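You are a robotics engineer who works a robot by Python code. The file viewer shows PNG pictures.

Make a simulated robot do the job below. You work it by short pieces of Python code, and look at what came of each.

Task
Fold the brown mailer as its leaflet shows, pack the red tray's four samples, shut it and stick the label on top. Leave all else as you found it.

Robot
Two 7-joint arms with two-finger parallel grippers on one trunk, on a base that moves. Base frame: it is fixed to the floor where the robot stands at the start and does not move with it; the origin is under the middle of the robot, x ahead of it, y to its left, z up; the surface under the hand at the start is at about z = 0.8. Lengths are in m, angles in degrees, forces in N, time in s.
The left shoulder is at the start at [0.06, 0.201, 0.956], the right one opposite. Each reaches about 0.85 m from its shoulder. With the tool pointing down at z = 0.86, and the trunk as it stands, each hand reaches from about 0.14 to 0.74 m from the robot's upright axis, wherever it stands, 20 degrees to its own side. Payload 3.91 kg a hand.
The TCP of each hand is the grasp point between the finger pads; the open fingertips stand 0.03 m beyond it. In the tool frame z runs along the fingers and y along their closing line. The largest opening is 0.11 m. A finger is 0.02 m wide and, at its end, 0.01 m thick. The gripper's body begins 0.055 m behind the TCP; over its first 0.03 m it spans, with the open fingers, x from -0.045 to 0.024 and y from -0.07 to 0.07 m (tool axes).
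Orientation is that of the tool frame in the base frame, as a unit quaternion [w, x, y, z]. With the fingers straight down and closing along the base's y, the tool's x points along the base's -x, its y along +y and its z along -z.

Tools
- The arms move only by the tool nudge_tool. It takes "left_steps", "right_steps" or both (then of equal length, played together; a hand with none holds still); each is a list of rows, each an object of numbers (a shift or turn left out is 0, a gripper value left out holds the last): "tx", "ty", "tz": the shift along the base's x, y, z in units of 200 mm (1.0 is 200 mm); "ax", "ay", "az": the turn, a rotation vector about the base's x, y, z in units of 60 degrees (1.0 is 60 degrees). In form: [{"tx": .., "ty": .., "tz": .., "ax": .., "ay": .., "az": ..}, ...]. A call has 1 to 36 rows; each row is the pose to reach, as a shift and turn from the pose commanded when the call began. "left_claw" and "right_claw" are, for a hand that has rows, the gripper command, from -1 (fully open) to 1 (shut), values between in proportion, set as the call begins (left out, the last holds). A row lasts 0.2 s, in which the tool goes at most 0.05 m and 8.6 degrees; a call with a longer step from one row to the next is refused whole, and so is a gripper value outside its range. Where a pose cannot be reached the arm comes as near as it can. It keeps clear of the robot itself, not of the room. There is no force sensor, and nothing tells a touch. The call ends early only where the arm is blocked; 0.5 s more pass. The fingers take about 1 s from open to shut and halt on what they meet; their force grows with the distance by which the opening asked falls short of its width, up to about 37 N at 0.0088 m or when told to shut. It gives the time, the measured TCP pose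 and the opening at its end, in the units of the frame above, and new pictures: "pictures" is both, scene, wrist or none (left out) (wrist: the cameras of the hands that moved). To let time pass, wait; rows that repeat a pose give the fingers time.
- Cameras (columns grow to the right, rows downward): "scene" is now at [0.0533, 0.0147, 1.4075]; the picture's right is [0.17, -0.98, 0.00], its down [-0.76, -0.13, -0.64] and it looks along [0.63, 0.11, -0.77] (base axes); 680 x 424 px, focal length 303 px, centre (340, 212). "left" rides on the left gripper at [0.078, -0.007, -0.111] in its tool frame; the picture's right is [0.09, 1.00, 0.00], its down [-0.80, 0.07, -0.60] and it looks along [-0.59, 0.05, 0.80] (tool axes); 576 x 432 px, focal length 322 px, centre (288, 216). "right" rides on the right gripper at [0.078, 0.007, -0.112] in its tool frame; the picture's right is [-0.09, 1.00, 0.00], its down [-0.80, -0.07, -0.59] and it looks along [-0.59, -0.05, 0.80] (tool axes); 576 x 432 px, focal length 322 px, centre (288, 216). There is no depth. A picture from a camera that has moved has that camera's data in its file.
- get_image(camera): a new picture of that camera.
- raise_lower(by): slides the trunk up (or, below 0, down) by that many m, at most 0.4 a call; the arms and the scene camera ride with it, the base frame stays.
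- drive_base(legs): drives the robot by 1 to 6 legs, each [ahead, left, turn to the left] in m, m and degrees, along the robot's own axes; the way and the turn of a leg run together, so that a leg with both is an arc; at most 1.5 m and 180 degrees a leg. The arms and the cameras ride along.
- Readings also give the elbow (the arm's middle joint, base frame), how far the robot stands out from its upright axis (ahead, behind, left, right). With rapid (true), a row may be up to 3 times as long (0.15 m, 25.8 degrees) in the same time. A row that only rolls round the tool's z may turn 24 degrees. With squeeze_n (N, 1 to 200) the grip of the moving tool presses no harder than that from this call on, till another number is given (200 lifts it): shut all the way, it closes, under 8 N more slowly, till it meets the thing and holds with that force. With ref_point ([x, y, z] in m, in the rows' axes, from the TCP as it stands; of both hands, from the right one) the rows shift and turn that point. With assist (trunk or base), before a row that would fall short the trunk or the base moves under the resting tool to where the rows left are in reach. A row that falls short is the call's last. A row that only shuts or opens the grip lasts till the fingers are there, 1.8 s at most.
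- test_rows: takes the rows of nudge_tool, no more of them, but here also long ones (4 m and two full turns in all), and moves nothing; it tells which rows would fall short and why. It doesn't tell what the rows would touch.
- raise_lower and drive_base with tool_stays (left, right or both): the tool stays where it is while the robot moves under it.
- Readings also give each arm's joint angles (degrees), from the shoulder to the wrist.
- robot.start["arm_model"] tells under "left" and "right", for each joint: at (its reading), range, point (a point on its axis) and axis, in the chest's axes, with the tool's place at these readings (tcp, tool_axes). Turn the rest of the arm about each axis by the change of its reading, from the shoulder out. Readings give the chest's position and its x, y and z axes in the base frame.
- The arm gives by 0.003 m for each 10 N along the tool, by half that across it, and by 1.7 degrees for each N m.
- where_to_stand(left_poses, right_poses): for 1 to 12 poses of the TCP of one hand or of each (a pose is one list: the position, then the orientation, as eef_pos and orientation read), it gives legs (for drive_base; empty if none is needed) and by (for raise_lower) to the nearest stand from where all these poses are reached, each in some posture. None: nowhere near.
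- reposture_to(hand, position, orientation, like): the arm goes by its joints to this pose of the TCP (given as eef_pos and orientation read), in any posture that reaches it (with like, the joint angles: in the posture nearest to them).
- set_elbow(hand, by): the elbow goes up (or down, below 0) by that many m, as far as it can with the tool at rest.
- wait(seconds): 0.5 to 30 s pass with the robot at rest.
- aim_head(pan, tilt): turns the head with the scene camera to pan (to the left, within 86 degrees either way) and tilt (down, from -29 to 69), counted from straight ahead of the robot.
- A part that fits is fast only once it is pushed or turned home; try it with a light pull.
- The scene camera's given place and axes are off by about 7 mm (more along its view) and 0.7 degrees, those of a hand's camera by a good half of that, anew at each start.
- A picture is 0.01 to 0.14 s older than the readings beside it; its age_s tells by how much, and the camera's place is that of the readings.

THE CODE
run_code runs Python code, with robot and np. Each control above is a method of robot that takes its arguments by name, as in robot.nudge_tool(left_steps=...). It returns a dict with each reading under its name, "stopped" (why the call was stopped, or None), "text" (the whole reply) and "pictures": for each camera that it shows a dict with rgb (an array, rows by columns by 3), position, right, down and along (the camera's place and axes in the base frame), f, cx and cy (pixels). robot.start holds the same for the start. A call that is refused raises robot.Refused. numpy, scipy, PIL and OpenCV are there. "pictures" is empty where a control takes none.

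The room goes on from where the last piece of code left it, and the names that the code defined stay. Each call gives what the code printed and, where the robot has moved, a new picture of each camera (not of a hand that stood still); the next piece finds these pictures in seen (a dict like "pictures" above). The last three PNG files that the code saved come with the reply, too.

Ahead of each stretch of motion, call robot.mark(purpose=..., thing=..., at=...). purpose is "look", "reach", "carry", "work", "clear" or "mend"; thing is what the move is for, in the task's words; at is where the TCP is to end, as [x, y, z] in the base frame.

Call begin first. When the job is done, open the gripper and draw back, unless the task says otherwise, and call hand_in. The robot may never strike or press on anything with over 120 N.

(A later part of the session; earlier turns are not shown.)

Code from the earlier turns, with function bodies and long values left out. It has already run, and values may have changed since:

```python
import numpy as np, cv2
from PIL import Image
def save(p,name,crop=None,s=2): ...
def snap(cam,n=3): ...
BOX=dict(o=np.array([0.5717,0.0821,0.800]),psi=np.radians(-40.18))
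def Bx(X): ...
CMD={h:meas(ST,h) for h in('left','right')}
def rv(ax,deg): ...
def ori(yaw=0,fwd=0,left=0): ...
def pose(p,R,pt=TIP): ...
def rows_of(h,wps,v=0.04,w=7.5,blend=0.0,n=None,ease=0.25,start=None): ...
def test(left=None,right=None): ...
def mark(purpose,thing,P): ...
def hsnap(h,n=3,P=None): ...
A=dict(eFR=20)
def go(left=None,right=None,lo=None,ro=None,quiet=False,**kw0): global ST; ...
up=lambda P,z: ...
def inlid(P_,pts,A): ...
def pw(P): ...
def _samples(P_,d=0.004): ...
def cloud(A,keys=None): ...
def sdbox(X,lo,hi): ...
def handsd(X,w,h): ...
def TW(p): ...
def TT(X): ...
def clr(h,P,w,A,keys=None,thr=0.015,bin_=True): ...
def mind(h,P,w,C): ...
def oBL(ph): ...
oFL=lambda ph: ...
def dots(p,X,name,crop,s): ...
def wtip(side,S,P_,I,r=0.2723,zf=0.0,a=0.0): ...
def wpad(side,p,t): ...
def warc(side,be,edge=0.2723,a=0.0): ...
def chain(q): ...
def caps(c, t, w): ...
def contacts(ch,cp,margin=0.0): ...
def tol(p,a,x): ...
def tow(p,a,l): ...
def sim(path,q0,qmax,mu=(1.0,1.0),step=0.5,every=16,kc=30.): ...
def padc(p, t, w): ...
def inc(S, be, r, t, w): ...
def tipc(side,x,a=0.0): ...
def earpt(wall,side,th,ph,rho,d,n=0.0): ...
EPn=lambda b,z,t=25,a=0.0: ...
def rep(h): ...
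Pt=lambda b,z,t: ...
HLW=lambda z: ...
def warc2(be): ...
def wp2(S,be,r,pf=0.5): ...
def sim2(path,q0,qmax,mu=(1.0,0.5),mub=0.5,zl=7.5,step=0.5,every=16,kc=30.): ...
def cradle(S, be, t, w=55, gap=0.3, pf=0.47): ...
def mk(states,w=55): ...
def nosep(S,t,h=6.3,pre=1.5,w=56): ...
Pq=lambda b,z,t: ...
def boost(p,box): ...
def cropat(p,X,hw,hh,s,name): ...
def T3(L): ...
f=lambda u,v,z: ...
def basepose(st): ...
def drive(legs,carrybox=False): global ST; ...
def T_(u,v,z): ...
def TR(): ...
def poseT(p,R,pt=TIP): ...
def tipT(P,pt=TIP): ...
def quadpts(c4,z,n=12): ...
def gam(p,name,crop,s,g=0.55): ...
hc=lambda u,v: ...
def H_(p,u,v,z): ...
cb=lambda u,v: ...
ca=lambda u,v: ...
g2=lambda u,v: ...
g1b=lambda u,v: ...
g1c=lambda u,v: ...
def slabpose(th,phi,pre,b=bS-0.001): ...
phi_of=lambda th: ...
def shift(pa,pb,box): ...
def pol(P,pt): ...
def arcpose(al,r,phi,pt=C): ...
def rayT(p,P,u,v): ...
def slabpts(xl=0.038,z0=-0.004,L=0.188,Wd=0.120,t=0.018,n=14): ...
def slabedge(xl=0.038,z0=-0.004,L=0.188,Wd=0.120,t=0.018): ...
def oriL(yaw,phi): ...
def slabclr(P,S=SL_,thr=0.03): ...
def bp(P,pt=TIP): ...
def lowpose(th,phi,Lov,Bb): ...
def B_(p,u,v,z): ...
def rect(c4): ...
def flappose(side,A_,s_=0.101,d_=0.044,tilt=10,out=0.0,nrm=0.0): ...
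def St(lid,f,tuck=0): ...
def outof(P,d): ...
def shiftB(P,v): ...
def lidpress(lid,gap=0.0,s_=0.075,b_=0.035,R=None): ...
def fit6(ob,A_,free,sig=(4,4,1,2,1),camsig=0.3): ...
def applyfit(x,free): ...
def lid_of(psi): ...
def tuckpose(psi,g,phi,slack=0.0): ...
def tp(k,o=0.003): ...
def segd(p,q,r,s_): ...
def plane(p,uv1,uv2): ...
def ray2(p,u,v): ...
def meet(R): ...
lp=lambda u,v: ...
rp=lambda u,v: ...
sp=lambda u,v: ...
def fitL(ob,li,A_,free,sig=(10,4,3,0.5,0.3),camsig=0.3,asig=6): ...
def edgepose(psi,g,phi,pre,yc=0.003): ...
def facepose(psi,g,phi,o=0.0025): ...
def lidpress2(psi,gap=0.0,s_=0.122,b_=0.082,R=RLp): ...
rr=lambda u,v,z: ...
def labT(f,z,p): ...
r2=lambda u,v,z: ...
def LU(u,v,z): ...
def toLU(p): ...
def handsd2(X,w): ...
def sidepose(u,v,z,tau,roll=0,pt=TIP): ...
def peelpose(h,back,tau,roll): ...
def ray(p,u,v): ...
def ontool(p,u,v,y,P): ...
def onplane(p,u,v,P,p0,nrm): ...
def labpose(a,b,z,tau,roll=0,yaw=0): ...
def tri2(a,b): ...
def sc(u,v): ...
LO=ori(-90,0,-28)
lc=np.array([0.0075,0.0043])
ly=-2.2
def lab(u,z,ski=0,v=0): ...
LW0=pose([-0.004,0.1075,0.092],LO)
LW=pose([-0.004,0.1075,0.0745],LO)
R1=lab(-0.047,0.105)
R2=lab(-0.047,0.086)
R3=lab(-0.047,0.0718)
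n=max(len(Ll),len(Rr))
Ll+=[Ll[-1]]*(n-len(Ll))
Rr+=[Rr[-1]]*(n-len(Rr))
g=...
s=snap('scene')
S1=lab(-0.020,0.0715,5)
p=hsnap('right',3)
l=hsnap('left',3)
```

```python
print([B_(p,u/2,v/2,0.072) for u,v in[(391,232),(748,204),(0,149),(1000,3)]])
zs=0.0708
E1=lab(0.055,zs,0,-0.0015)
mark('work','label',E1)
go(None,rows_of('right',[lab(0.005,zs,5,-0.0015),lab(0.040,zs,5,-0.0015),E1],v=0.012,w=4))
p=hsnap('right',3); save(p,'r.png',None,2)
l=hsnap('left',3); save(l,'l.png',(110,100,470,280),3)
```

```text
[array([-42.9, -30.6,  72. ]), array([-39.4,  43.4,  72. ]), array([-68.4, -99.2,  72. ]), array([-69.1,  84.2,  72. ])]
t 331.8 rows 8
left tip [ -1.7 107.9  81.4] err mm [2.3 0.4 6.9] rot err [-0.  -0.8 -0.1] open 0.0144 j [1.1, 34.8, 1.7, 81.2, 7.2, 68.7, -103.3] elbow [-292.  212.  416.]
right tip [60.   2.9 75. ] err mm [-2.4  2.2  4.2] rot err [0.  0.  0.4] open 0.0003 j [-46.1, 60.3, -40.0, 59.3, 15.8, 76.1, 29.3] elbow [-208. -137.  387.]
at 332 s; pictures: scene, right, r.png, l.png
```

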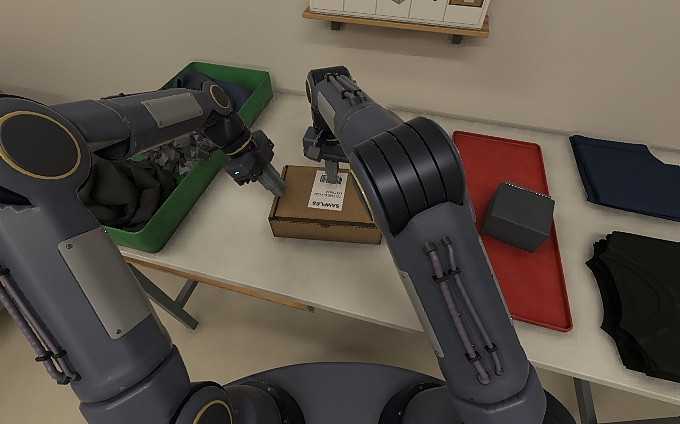

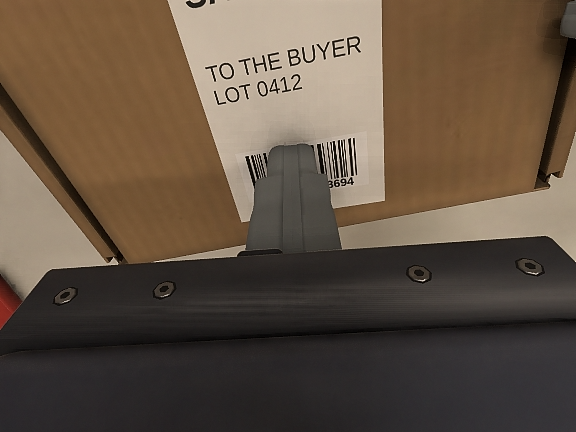

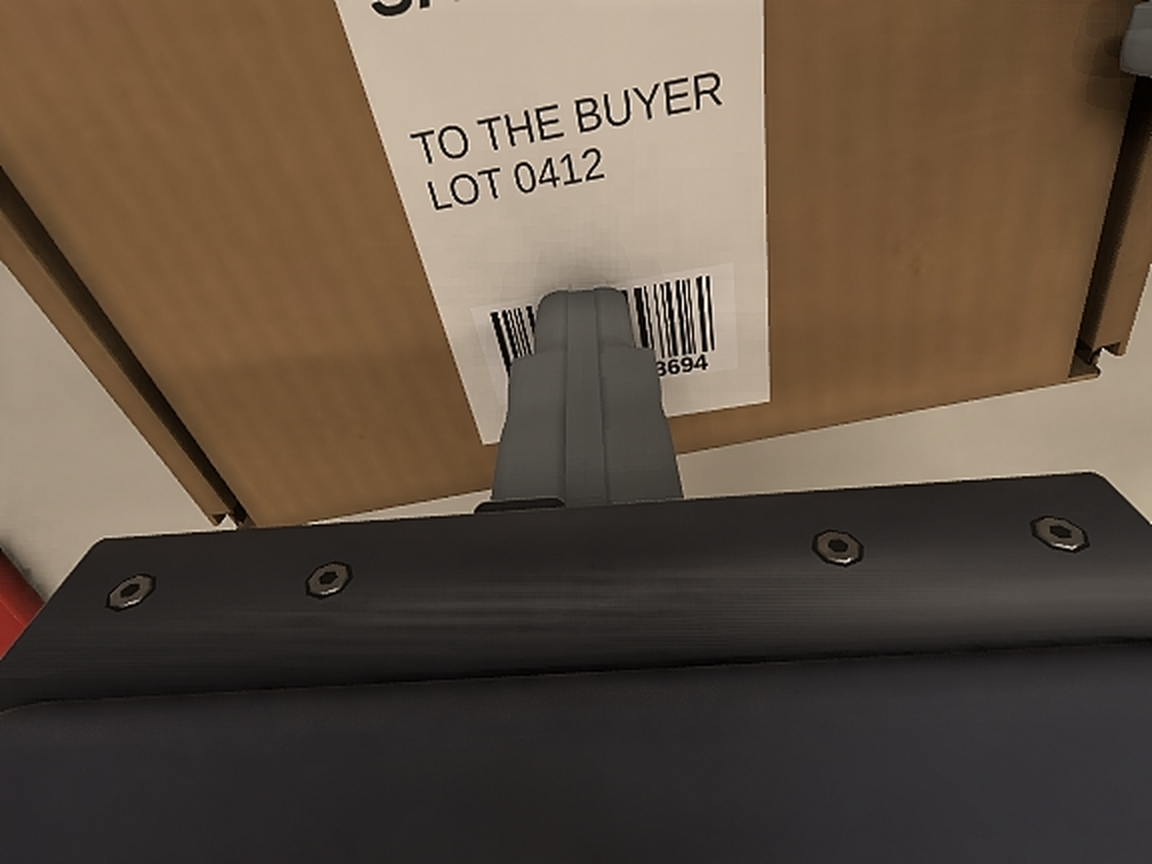

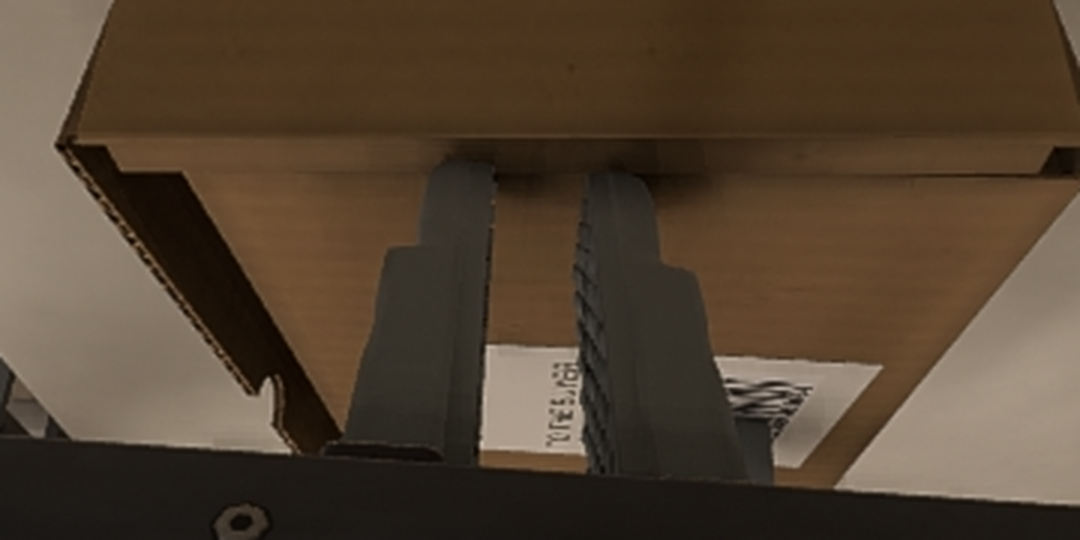

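```python
print(BOX)
p=hsnap('right',4);l=hsnap('left',4);s=snap('scene',5)
save(l,'l.png',None,2);save(s,'s.png',(230,120,470,280),5)
```

```text
{'o': array([0.5504, 0.042 , 0.8   ]), 'psi': np.float64(-0.35474134529630236)}
at 332 s; pictures: l.png, s.png
```

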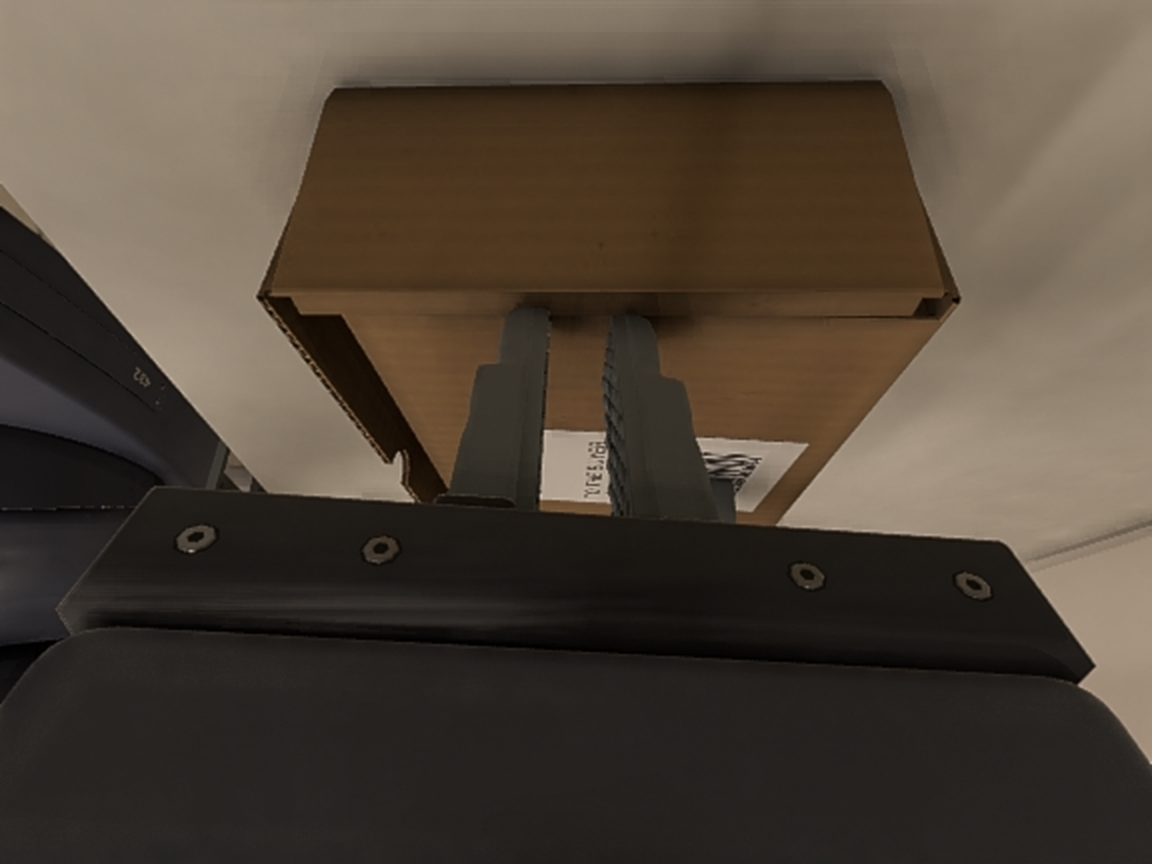

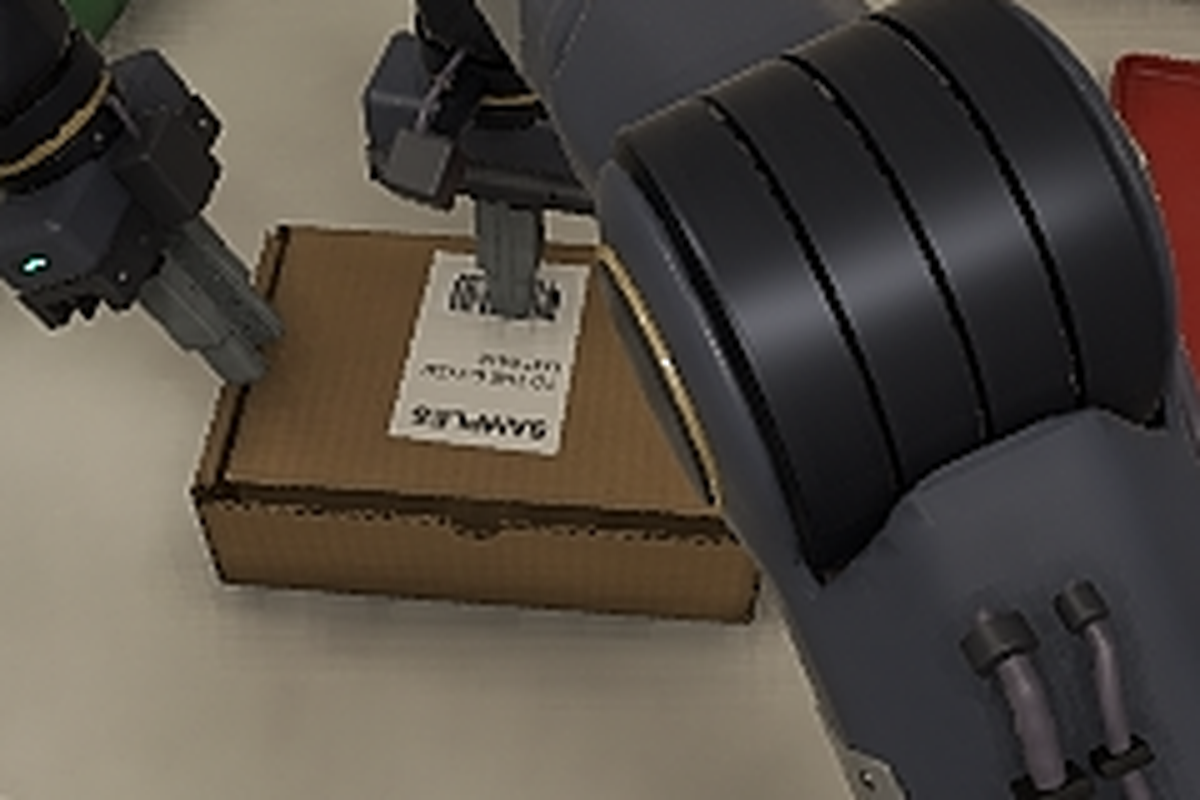

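```python
print('label scene',[B_(*sc(u,v),0.074) for u,v in[(436,250),(590,266),(556,454),(389,434)]])
print('label right',[B_(p,u/2,v/2,0.0745) for u,v in[(770,402),(483,444),(763,0),(335,0)]])
print('label left',B_(l,808/2,444/2,0.0745),B_(l,752/2,512/2,0.0745))
print('floor corners scene',[B_(*sc(u,v),0.0) for u,v in[(222,581),(752,622)]])
print('floor corners left',[B_(l,u/2,v/2,0.002) for u,v in[(330,90),(886,81)]],'top',[B_(l,u/2,v/2,0.074) for u,v in[(272,290),(945,288),(258,296),(960,298),(342,316),(938,319)]])
print('right wall tops',[B_(p,u/2,v/2,0.074) for u,v in[(217,526),(1121,354),(1100,373),(1070,378),(257,527)]])
```

```text
label scene [array([88.1, 48.8, 74. ]), array([ 92.8, -27.3,  74. ]), array([-24.3, -35.1,  74. ]), array([-28.6,  39.9,  74. ])]
label right [array([86.7, 47.1, 74.5]), array([ 91. , -27.9,  74.5]), array([ 0.6, 40.9, 74.5]), array([ -8.4, -33.3,  74.5])]
label left [84.6 45.7 74.5] [ 89.1 -28.5  74.5]
floor corners scene [array([-74.5, 115.2,   0. ]), array([ -45.3, -132. ,    0. ])]
floor corners left [array([-76.4, 113.3,   2. ]), array([ 81.2, 131.6,   2. ])] top [array([-76.7, 112.8,  74. ]), array([ 81.9, 131.5,  74. ]), array([-81.1, 110. ,  74. ]), array([ 87.5, 128.4,  74. ]), array([-62.2, 103.8,  74. ]), array([ 87.2, 119.9,  74. ])]
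right wall tops [array([ 111.7, -111.9,   74. ]), array([ 83.3, 130.9,  74. ]), array([ 88.4, 127.7,  74. ]), array([ 89. , 120.9,  74. ]), array([ 113.5, -100.4,   74. ])]
at 332 s; pictures: none, as the robot has not moved
```

```python
lc=np.array([0.032,0.006]);ly=3.7
def zsurf(u): return np.interp(u,[-0.055,0.050],[0.0715,0.0750])
def strokeF(u0,u1,pre):
    us=np.array([u0,u0-0.012,u1+0.014,u1]);sk=[-1,-4,-4,2]
    return [lab(u,zsurf(u+(0.008 if k<0 else -0.008))-pre,k) for u,k in zip(us,sk)]
St=strokeF(0.045,-0.054,0.0022)
Rr=rows_of('right',[up(CMD['right'],0.014),up(St[0],0.011),up(St[0],0.005)],v=0.010,blend=0.004)
Rr+=rows_of('right',[St[0]],v=0.003,start=Rr[-1],ease=0.01)
Rr+=rows_of('right',St[1:],v=0.012,w=4,start=Rr[-1])
print(len(Rr),[tuple(bp(r_)) for r_ in Rr][:3])
mark('work','label',St[-1])
go(None,Rr,ro=0.026)
p=hsnap('right',3); save(p,'r.png',None,2)
l=hsnap('left',3); save(l,'l.png',None,2)
s=snap('scene'); save(s,'s.png',(230,120,470,280),5)
```

```text
17 [(np.float64(62.4), np.float64(0.7), np.float64(76.0)), (np.float64(63.2), np.float64(1.1), np.float64(83.7)), (np.float64(69.8), np.float64(4.9), np.float64(84.4))]
t 335.5 rows 17
left tip [ -5.6 109.2  81.4] err mm [-1.6  1.7  6.9] rot err [ 0.  -0.2 -0.3] open 0.0143 j [1.1, 34.8, 1.7, 81.3, 7.1, 69.3, -103.3] elbow [-292.  212.  416.]
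right tip [-19.9   3.3  73.5] err mm [2.  0.8 3.9] rot err [ 0.2 -0.5  0.4] open 0.026 j [-58.7, 51.6, -40.7, 80.4, 13.1, 64.4, 28.7] elbow [-273. -153.  433.]
at 336 s; pictures: scene, right, r.png, l.png, s.png
```

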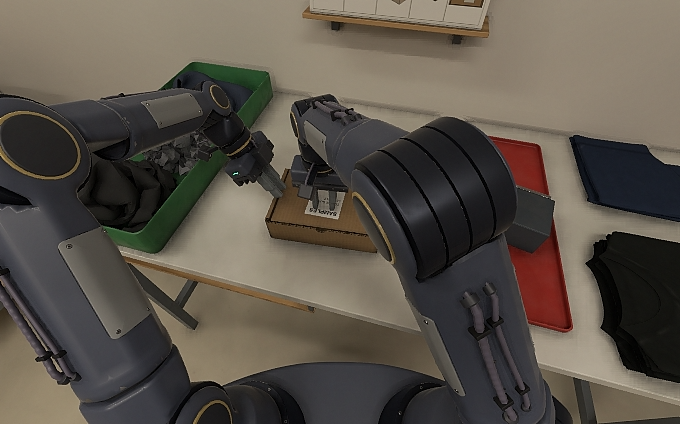

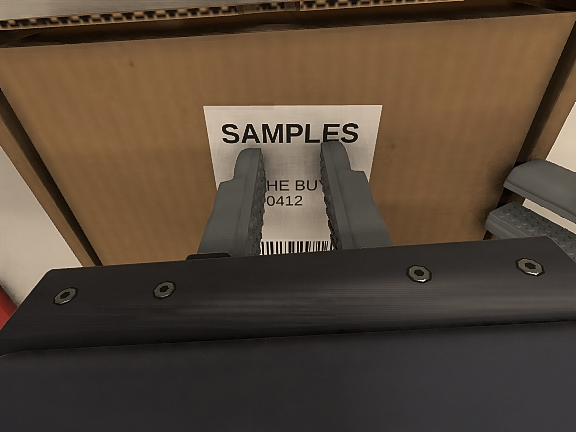

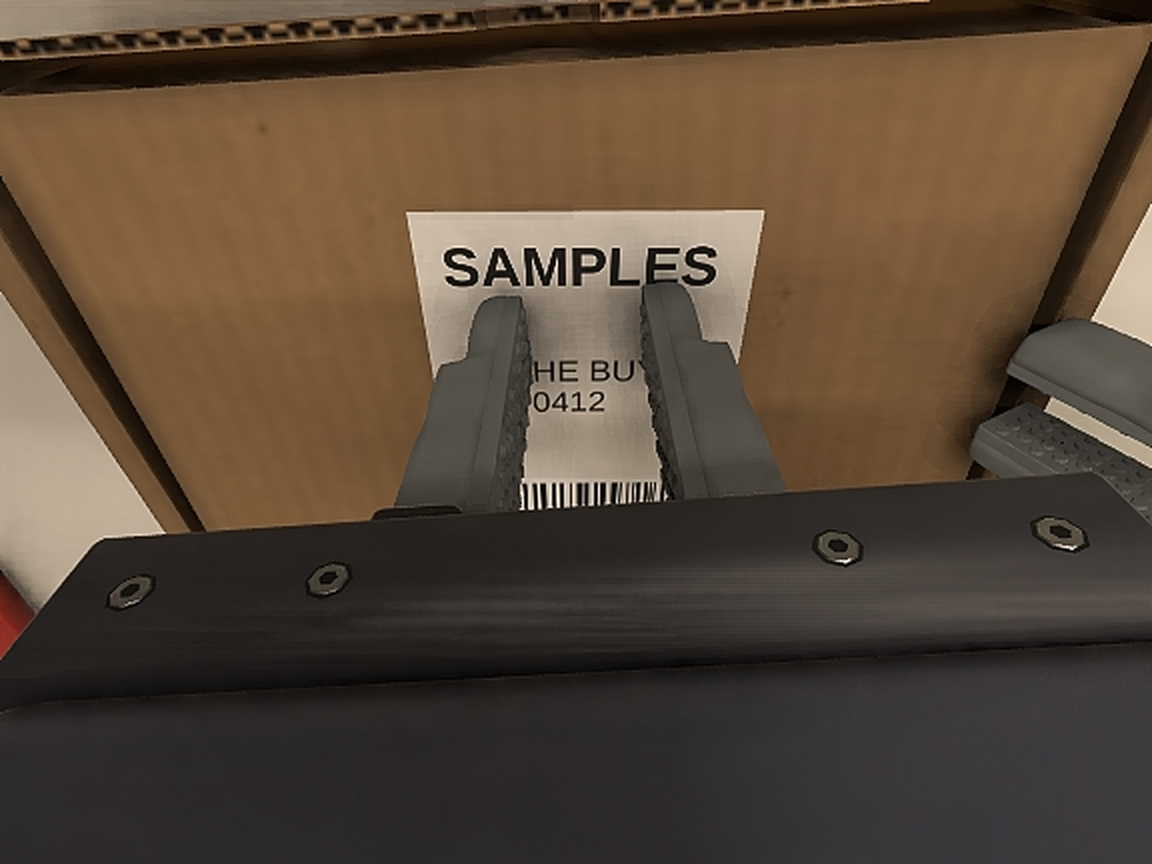

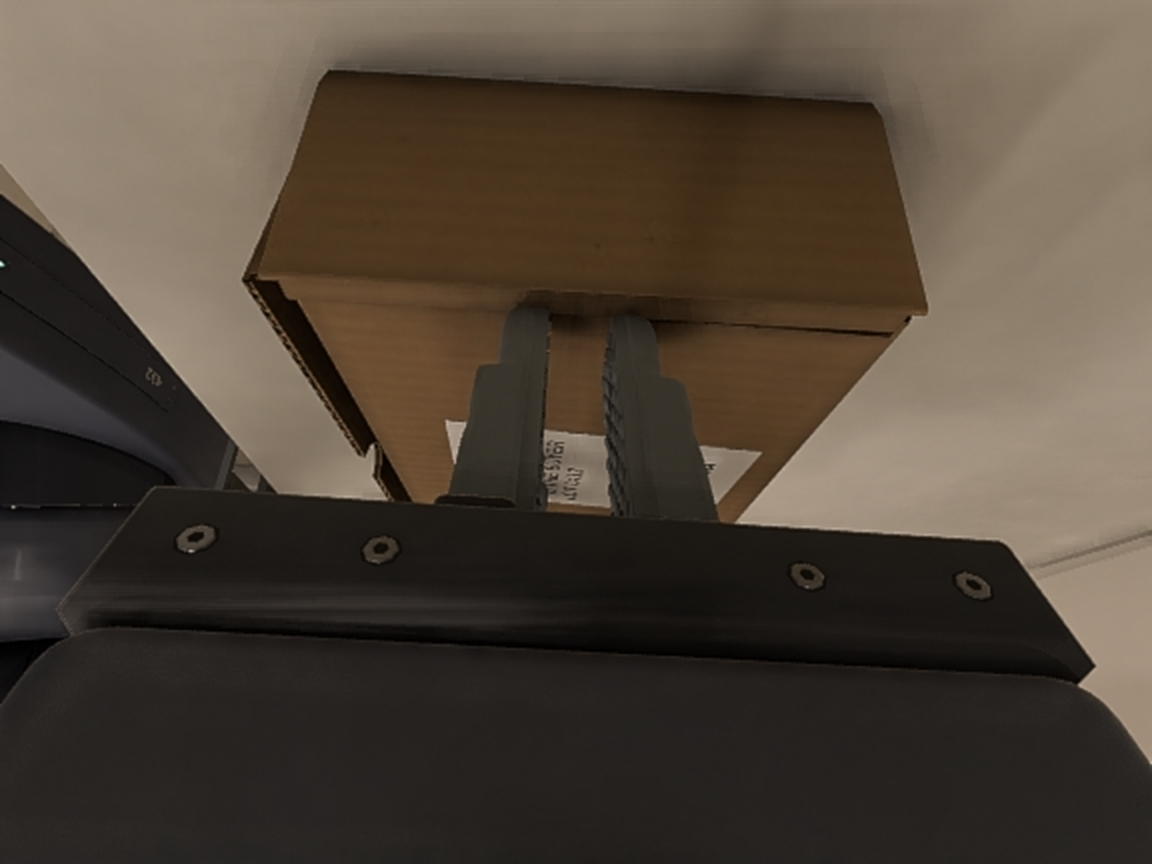

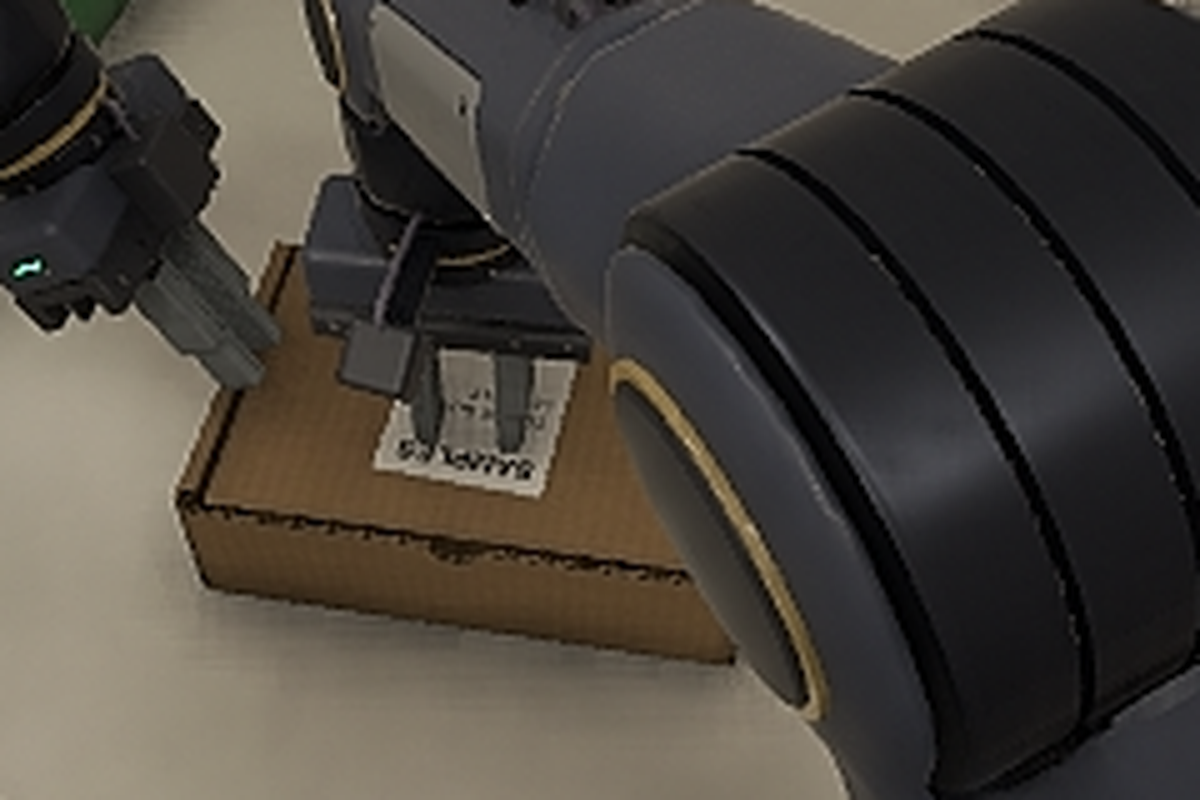

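```python
a1,a2=B_(p,407/2,211/2,0.073),B_(p,764/2,210/2,0.073);print(a1,a2,np.degrees(np.arctan2(-(a2-a1)[0],(a2-a1)[1])))
print([B_(*sc(u,v),0.073) for u,v in[(375,467),(541,496),(578,365)]],B_(l,762/2,453/2,0.0745),B_(l,445/2,420/2,0.073))
```

```text
[-48.  -33.2  73. ] [-46.7  40.6  73. ] -1.009170877476618
[array([-46.4,  41.4,  73. ]), array([-46.8, -33.1,  73. ]), array([ 30.2, -33.9,  73. ])] [66.5 39.  74.5] [-46.5  45.4  73. ]
at 336 s; pictures: none, as the robot has not moved
```

```python
lc=np.array([0.0098,0.0035]);ly=-1.3
def zsurf(u): return np.interp(u,[-0.055,0.050],[0.0730,0.0748])
St=strokeF(0.047,-0.052,0.0021)
Rr=rows_of('right',[up(CMD['right'],0.020),up(St[0],0.016),up(St[0],0.005)],v=0.020,blend=0.010)
Rr+=rows_of('right',[St[0]],v=0.003,start=Rr[-1],ease=0.01)
Rr+=rows_of('right',St[1:],v=0.012,w=4,start=Rr[-1])
print(len(Rr),[bp(r_).tolist() for r_ in Rr][:9])
mark('work','label',St[-1])
go(None,Rr,ro=0.054)
p=hsnap('right',3); save(p,'r.png',None,2)
l=hsnap('left',3); save(l,'l.png',None,2)
```

```text
19 [[-21.9, 2.5, 79.6], [-12.3, 2.5, 89.5], [4.8, 2.5, 89.4], [21.9, 2.5, 89.2], [39.0, 2.4, 89.0], [53.9, 2.4, 86.5], [56.8, 2.4, 77.9], [56.8, 2.4, 75.4], [56.8, 2.4, 72.9]]
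t 339.8 rows 19
left tip [ -5.9 109.   81.3] err mm [-1.9  1.5  6.8] rot err [ 0.1 -0.1 -0.3] open 0.0144 j [1.1, 34.9, 1.7, 81.2, 7.1, 69.4, -103.3] elbow [-290.  212.  414.]
right tip [-42.8   6.3  73.7] err mm [-0.6  1.7  2.5] rot err [-0.2 -0.5  0.5] open 0.054 j [-62.3, 50.7, -41.8, 83.8, 13.5, 63.6, 35.1] elbow [-291. -151.  441.]
at 340 s; pictures: scene, right, r.png, l.png
```

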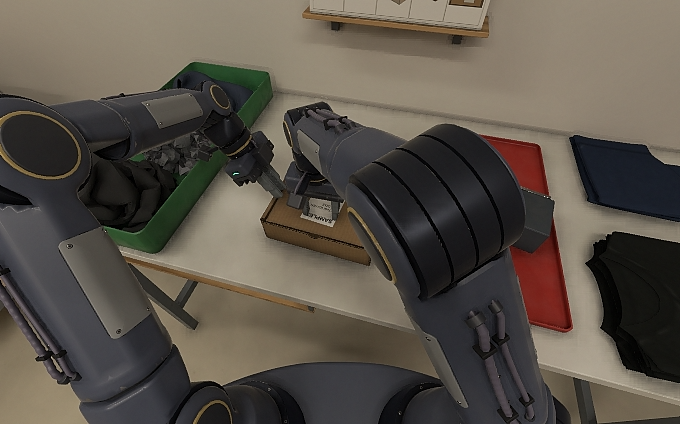

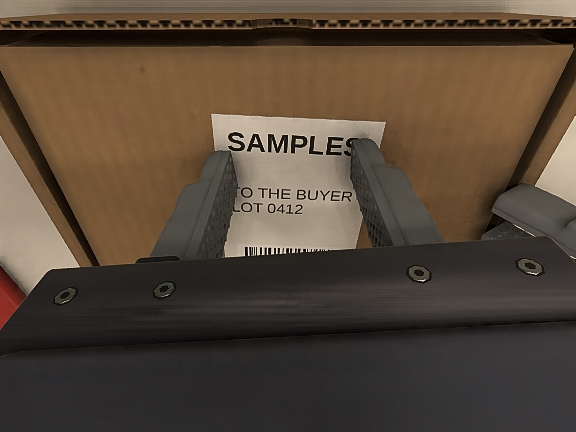

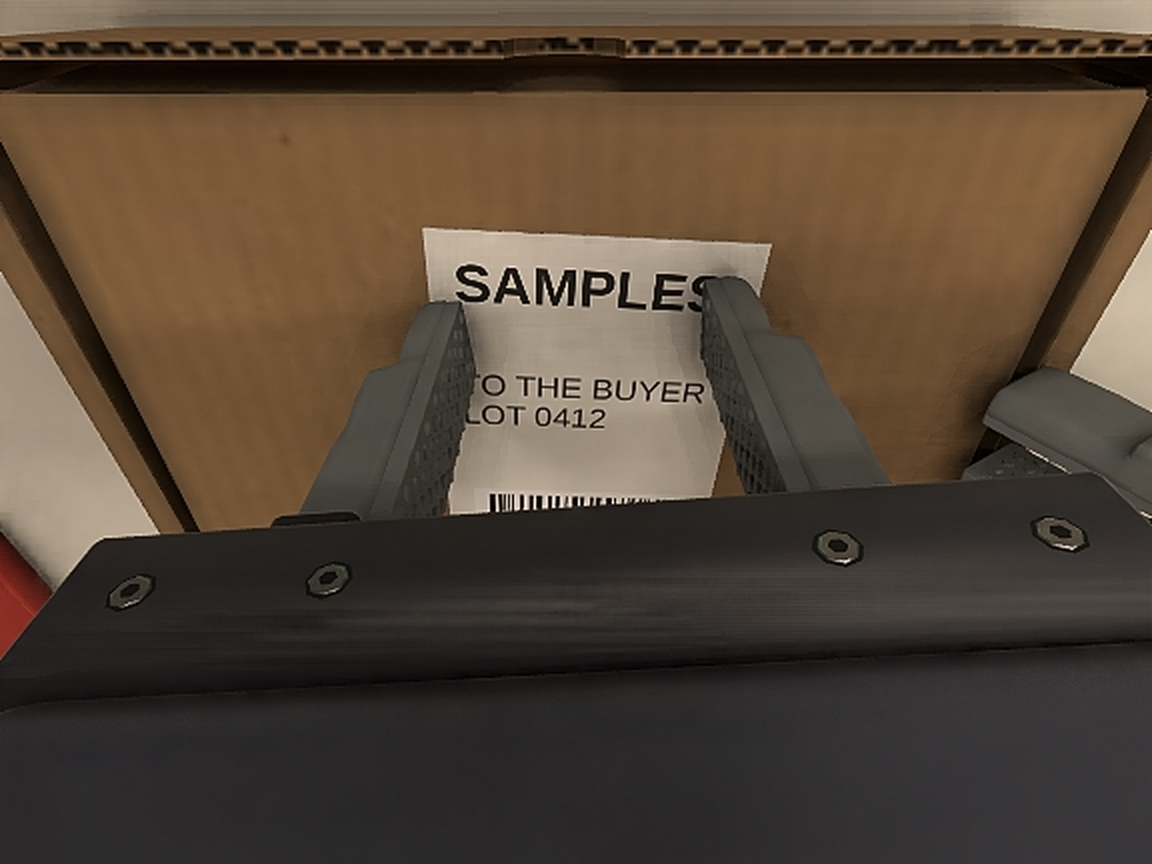

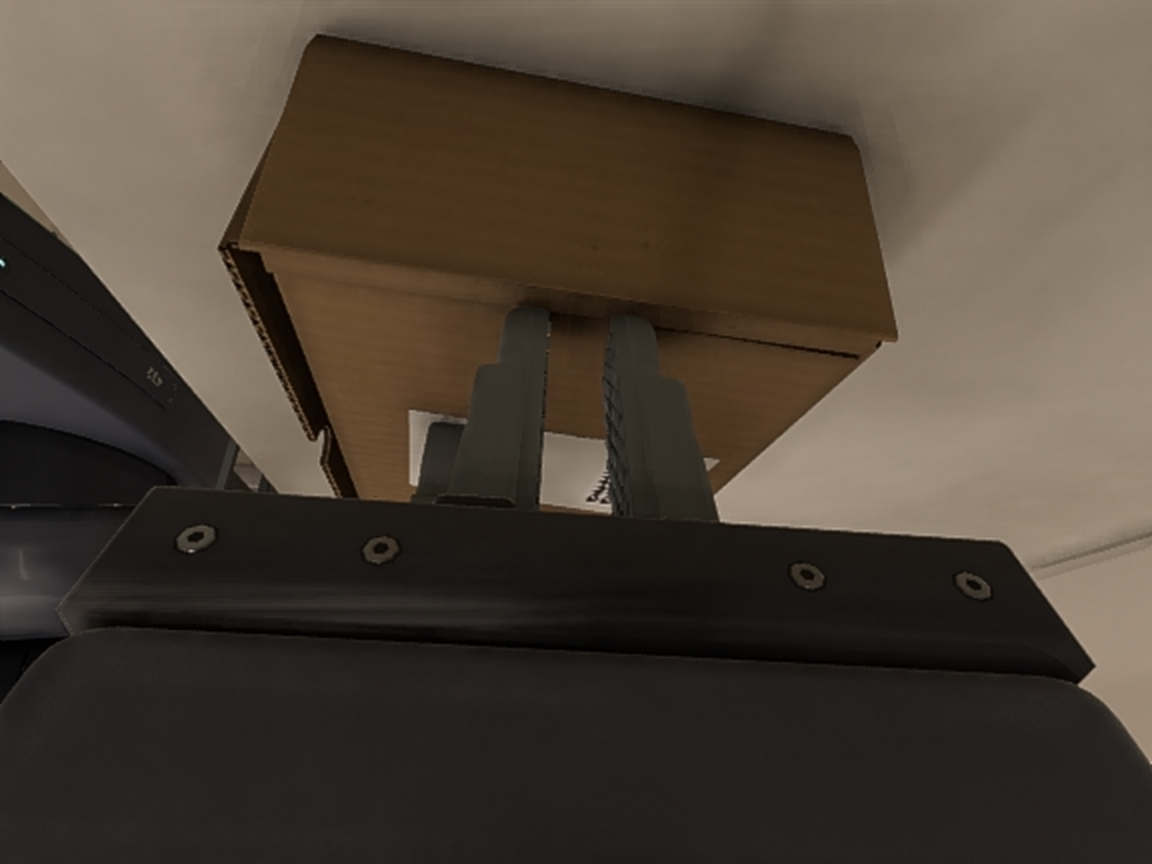

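```python
a1,a2=B_(p,423/2,228/2,0.073),B_(p,772/2,244/2,0.073);ly=float(np.degrees(np.arctan2(-(a2-a1)[0],(a2-a1)[1])));print(a1,a2,ly)
mid=(a1+a2)[:2]/2000;lc=mid+0.057*np.array([np.cos(np.radians(ly)),np.sin(np.radians(ly))]);print(lc)
D=lab(-0.048,0.0705,1)
Rr=rows_of('right',[up(CMD['right'],0.011),up(D,0.011),up(D,0.005)],v=0.009,w=4,blend=0.004)
Rr+=rows_of('right',[D],v=0.003,start=Rr[-1],ease=0.01);Rr+=[D]
k=len(Rr);print(k,bp(D))
mark('work','label',D)
go(None,Rr)
p=hsnap('right',3); save(p,'r.png',None,2)
RE=pose([-0.01,-0.20,0.22],ori(0,0,20));LE=pose([-0.01,0.17,0.20],LO)
Rr=rows_of('right',[up(D,0.045),RE],v=0.028,w=5,blend=0.03)
Ll=rows_of('left',[up(CMD['left'],0.04),LE],n=len(Rr),blend=0.03)
test(Ll,Rr);print(len(Rr),clr('left',LE,0.11,A,thr=0.04),clr('right',RE,0.11,A,thr=0.04))
```

```text
[-69.9 -25.4  73. ] [-58.7  48.1  73. ] -8.66413543310807
[-0.008   0.0028]
8 [-55.4  10.   70.7]
t 341.6 rows 8
left tip [ -5.8 109.1  81.3] err mm [-1.8  1.6  6.8] rot err [ 0.1 -0.1 -0.3] open 0.0144 j [1.1, 34.9, 1.6, 81.2, 7.1, 69.4, -103.2] elbow [-290.  212.  414.]
right tip [-56.2  12.5  73. ] err mm [-0.8  2.5  2.3] rot err [ 0.1 -0.3 -0.1] open 0.054 j [-64.3, 51.1, -42.8, 84.6, 15.5, 64.4, 42.9] elbow [-301. -148.  437.]
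every row is in reach
13 [] []
at 342 s; pictures: scene, right, r.png
```

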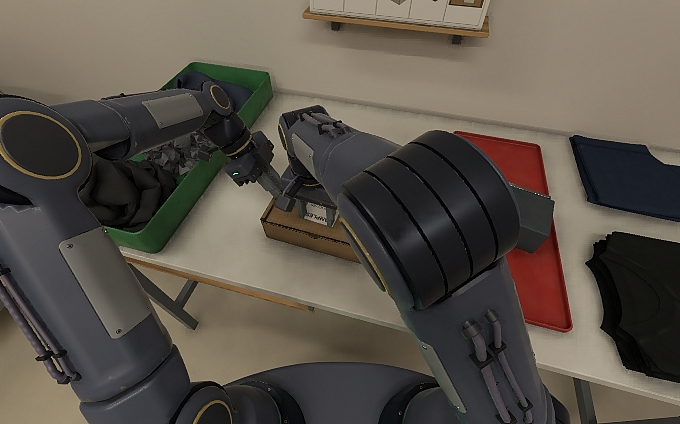

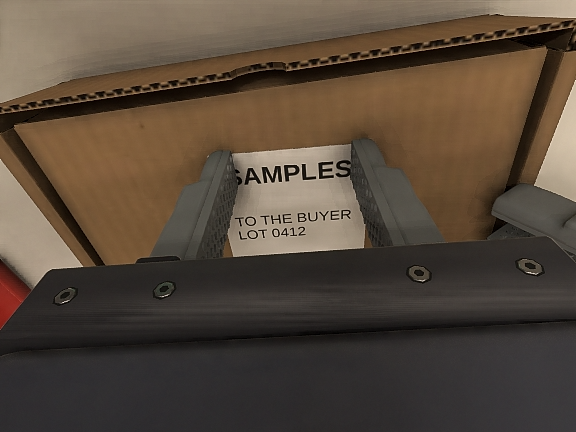

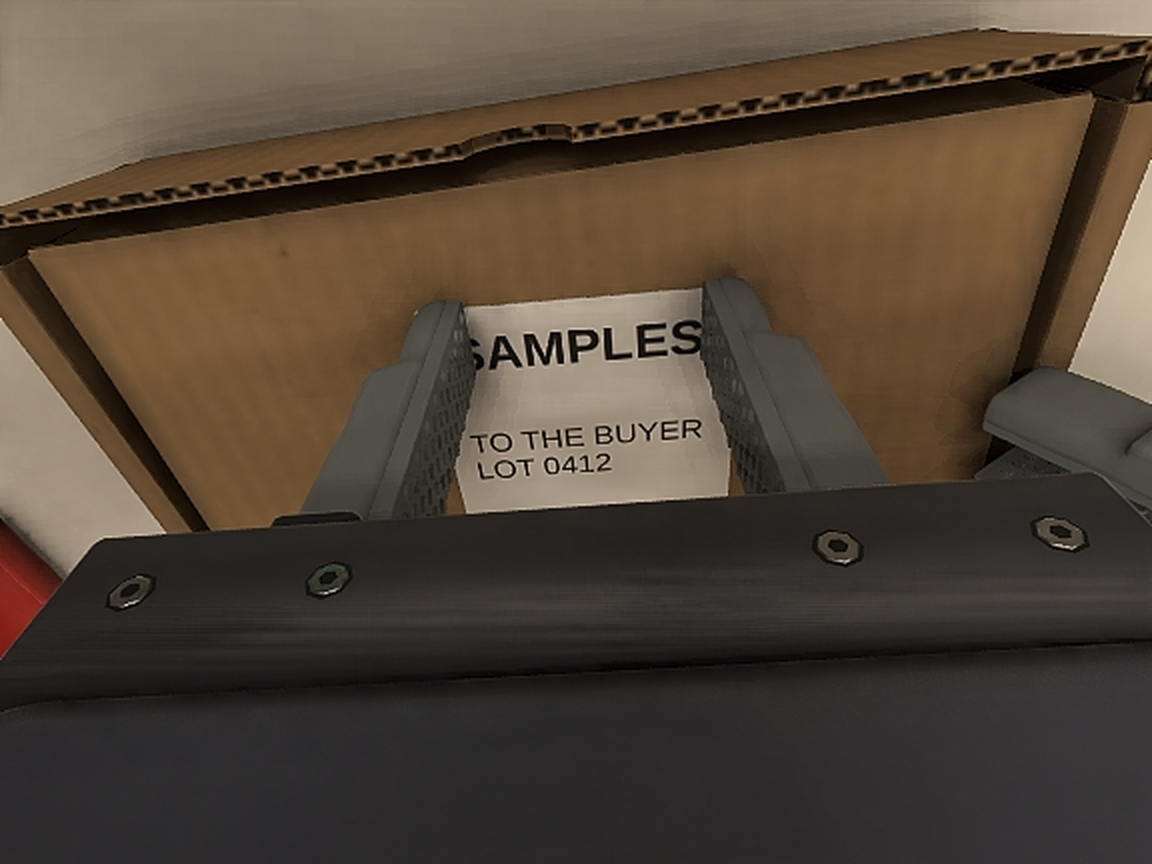

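```python
RE=pose([0.03,-0.20,0.20],ori(0,0,35));LE=pose([-0.01,0.14,0.20],LO)
Rr=rows_of('right',[up(D,0.05),RE],v=0.030,w=5,blend=0.03)
Ll=rows_of('left',[up(CMD['left'],0.05),LE],n=len(Rr),blend=0.03)
print(len(Rr),clr('left',LE,0.11,A,thr=0.04),clr('right',RE,0.11,A,thr=0.04))
mark('clear','brown mailer',RE)
go(Ll,Rr,lo=0.11,ro=0.11)
p=hsnap('right',4); save(p,'r.png',None,2)
l=hsnap('left',4); save(l,'l.png',None,2)
s=snap('scene',6); save(s,'s.png',(230,130,440,280),6)
```

```text
12 [] []
t 344.5 rows 12
left tip [-10.2 141.4 200.1] err mm [-0.2  1.4  0.1] rot err [-0.  0. -0.] open 0.1102 j [-1.1, 28.7, 0.2, 67.3, 7.5, 89.0, -99.6] elbow [-318.  208.  436.]
right tip [  27.4 -198.8  200.3] err mm [-2.6  1.2  0.3] rot err [ 0.  -0.1  0.1] open 0.1099 j [-31.4, 19.7, -43.6, 87.3, 29.9, 75.7, -6.9] elbow [-275. -352.  476.]
at 344 s; pictures: scene, right, left, r.png, l.png, s.png
```

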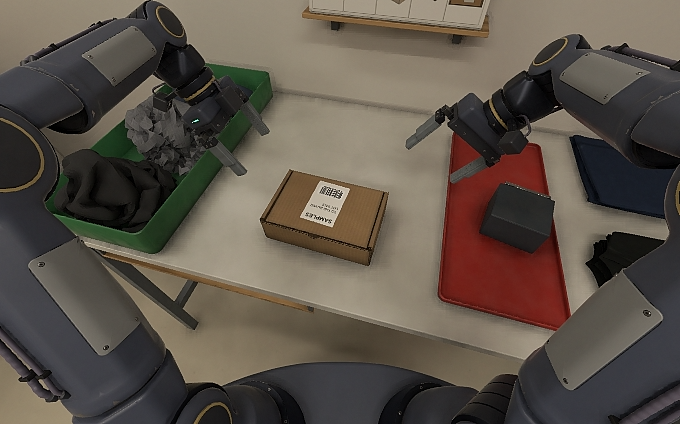

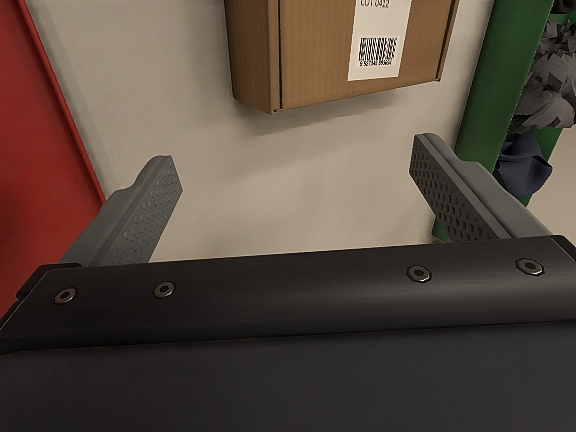

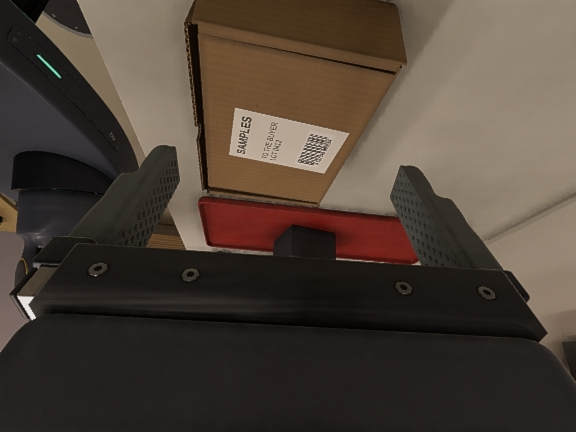

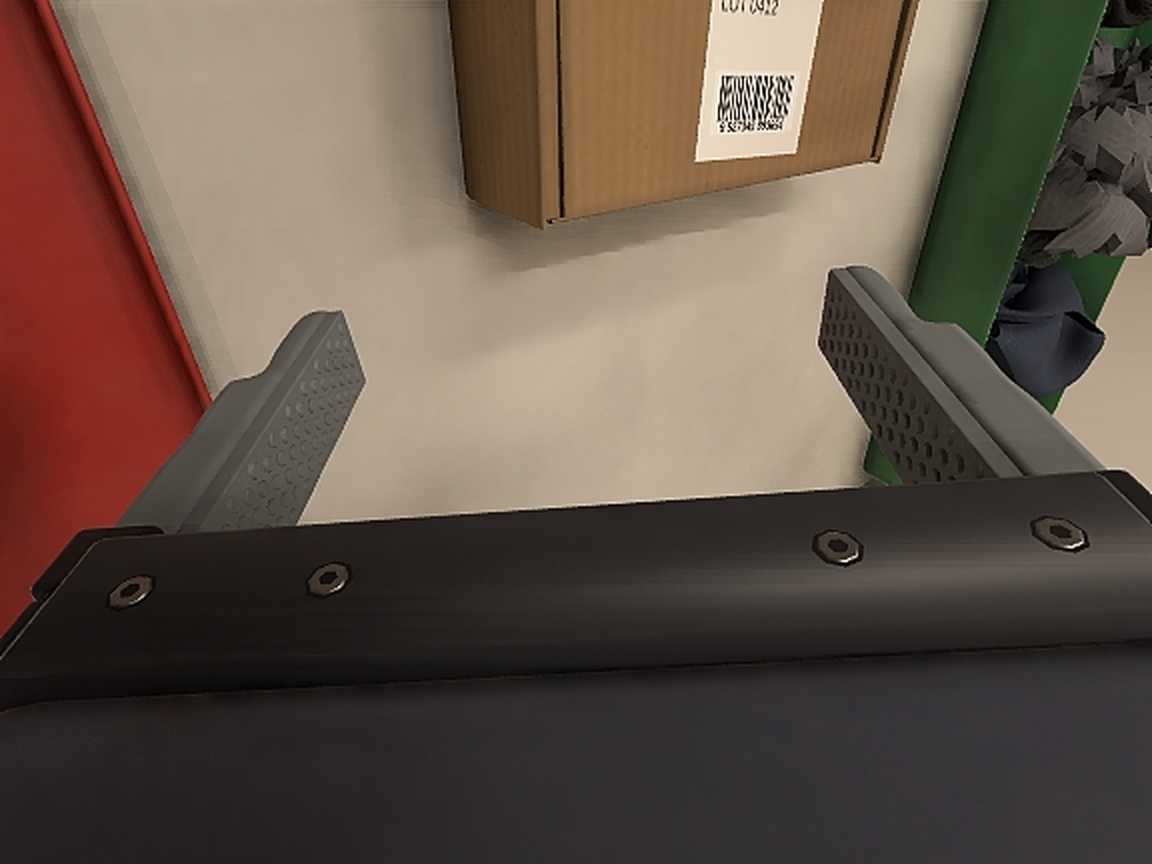

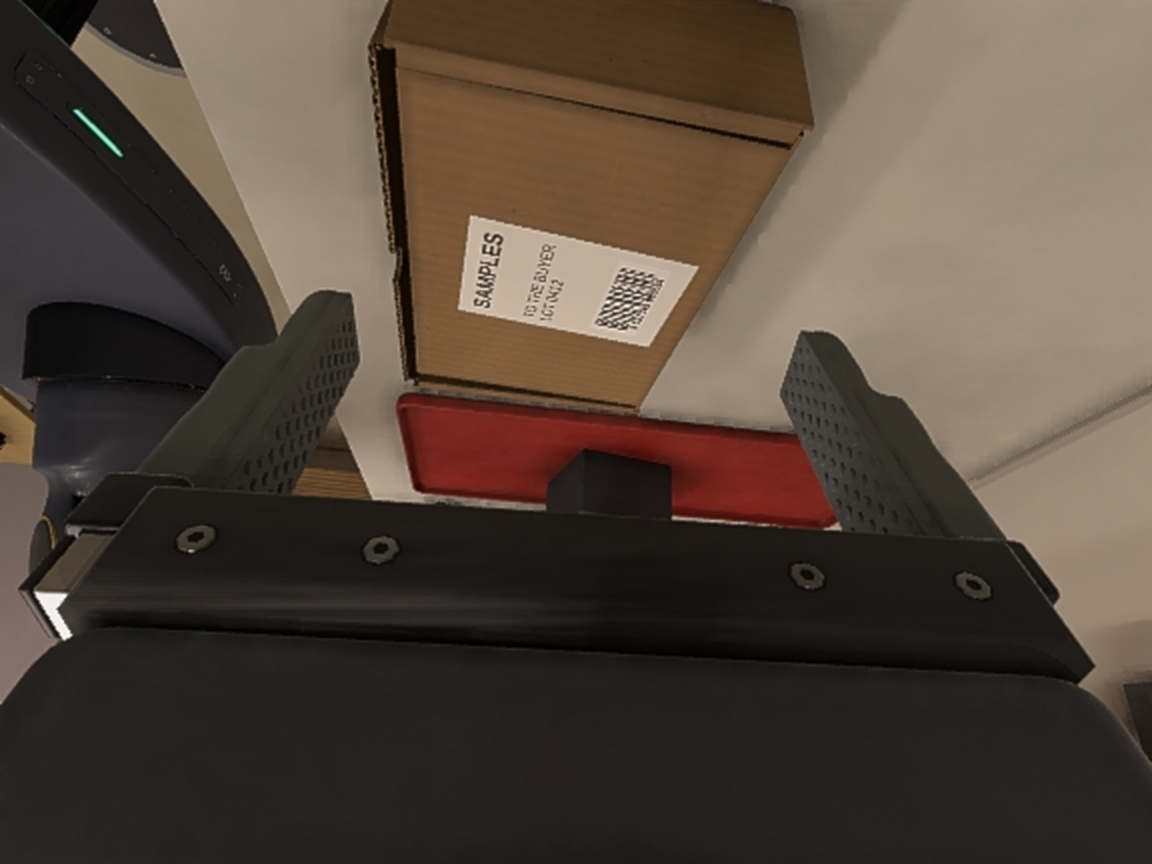

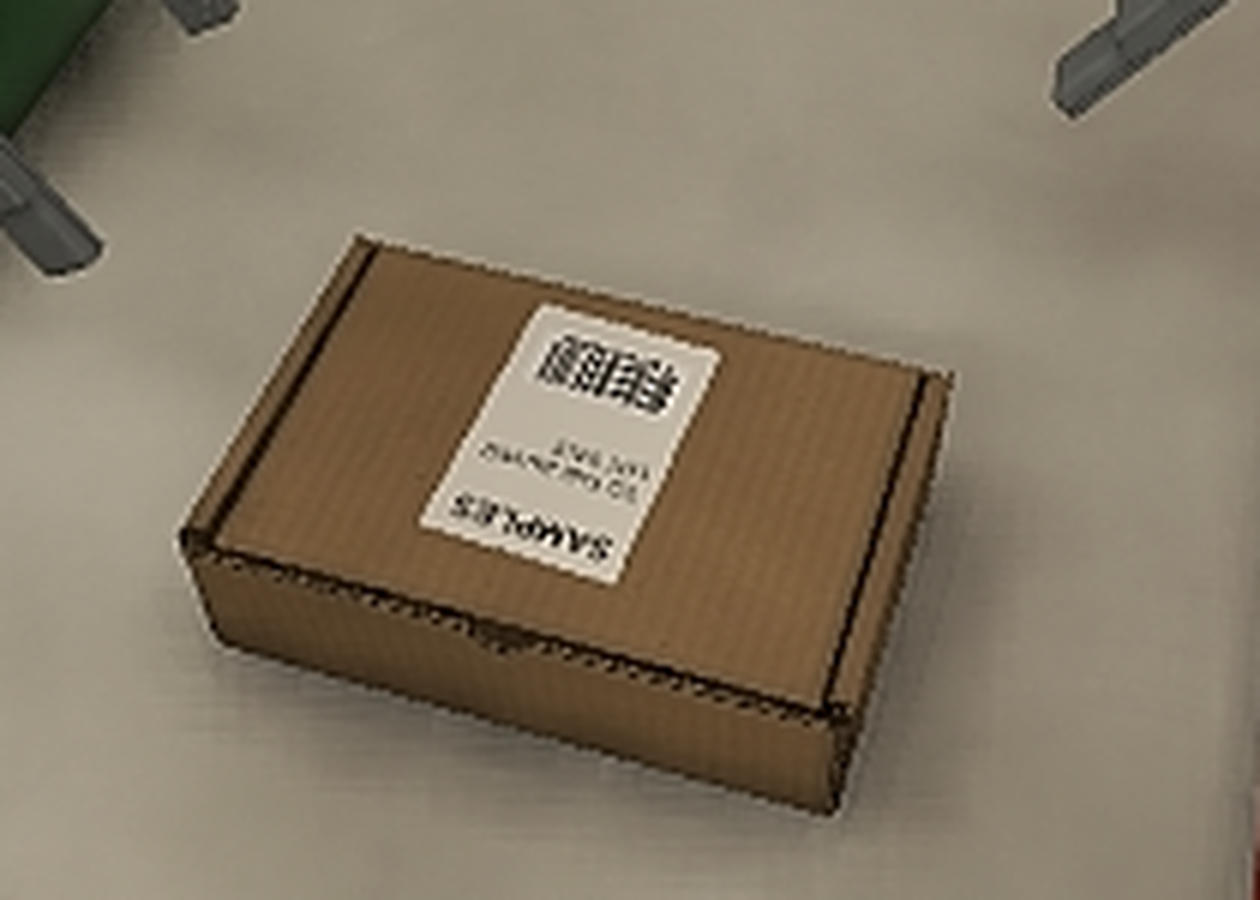

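```python
l0=hsnap('left',3)
ST=robot.wait(seconds=3)
l=hsnap('left',3);s=snap('scene',5)
print('lid/label shift px',shift(l0,l,(180,10,410,210)).round(2))
s0=robot.start['pictures']['scene']
print(np.round(s0['position'],3),np.round(s0['along'],3),np.round(s['position'],3),np.round(s['along'],3))
Image.fromarray(np.vstack([s0['rgb'],s['rgb']])).resize((1020,1272),Image.LANCZOS).save('cmp.png')
for nm,a_,b_ in[('FL',(542,303),(698,267)),('FR',(722,352),(649,347)),('NR',(616,586),(458,309)),('NL',(419,525),(470,215)),('lidFL',(216,546),(399,67))]:
    print(nm,(Bx(tri2((s,230+a_[0]/6,130+a_[1]/6),(l,b_[0]/2,b_[1]/2)))*1000).round(1))
import glob;print(sorted(glob.glob('*.png')))
```

```text
lid/label shift px [ 0.04 -0.  ]
[0.053 0.015 1.408] [ 0.626  0.11  -0.772] [0.112 0.077 1.399] [ 0.606 -0.086 -0.791]
FL [54.5 31.7 75.9]
FR [ 43.9 -42.8  75.4]
NR [-68.9 -26.4  71. ]
NL [-57.5  49.1  71.7]
lidFL [-79.5 118.5  69.3]
['S0c.png', 'S1pre.png', 'a.png', 'a1.png', 'a2.png', 'b.png', 'b0.png', 'b1.png', 'b2.png', 'box.png', 'c.png', 'cmp.png', 'd.png', 'e.png', 'g.png', 'h1.png', 'h1g.png', 'h2.png', 'h3.png', 'h4.png', 'h5.png', 'h6.png', 'h7.png', 'h8.png', 'h9.png', 'l.png', 'l0.png', 'l2.png', 'lr.png', 'o.png', 'o0.png', 'ov.png', 'r.png', 'r0.png', 'r1.png', 's.png', 's0.png', 's3.png', 's4.png', 't1.png', 't2.png', 't3.png', 'top.png', 'tray.png']
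at 347 s; pictures: scene, cmp.png
```

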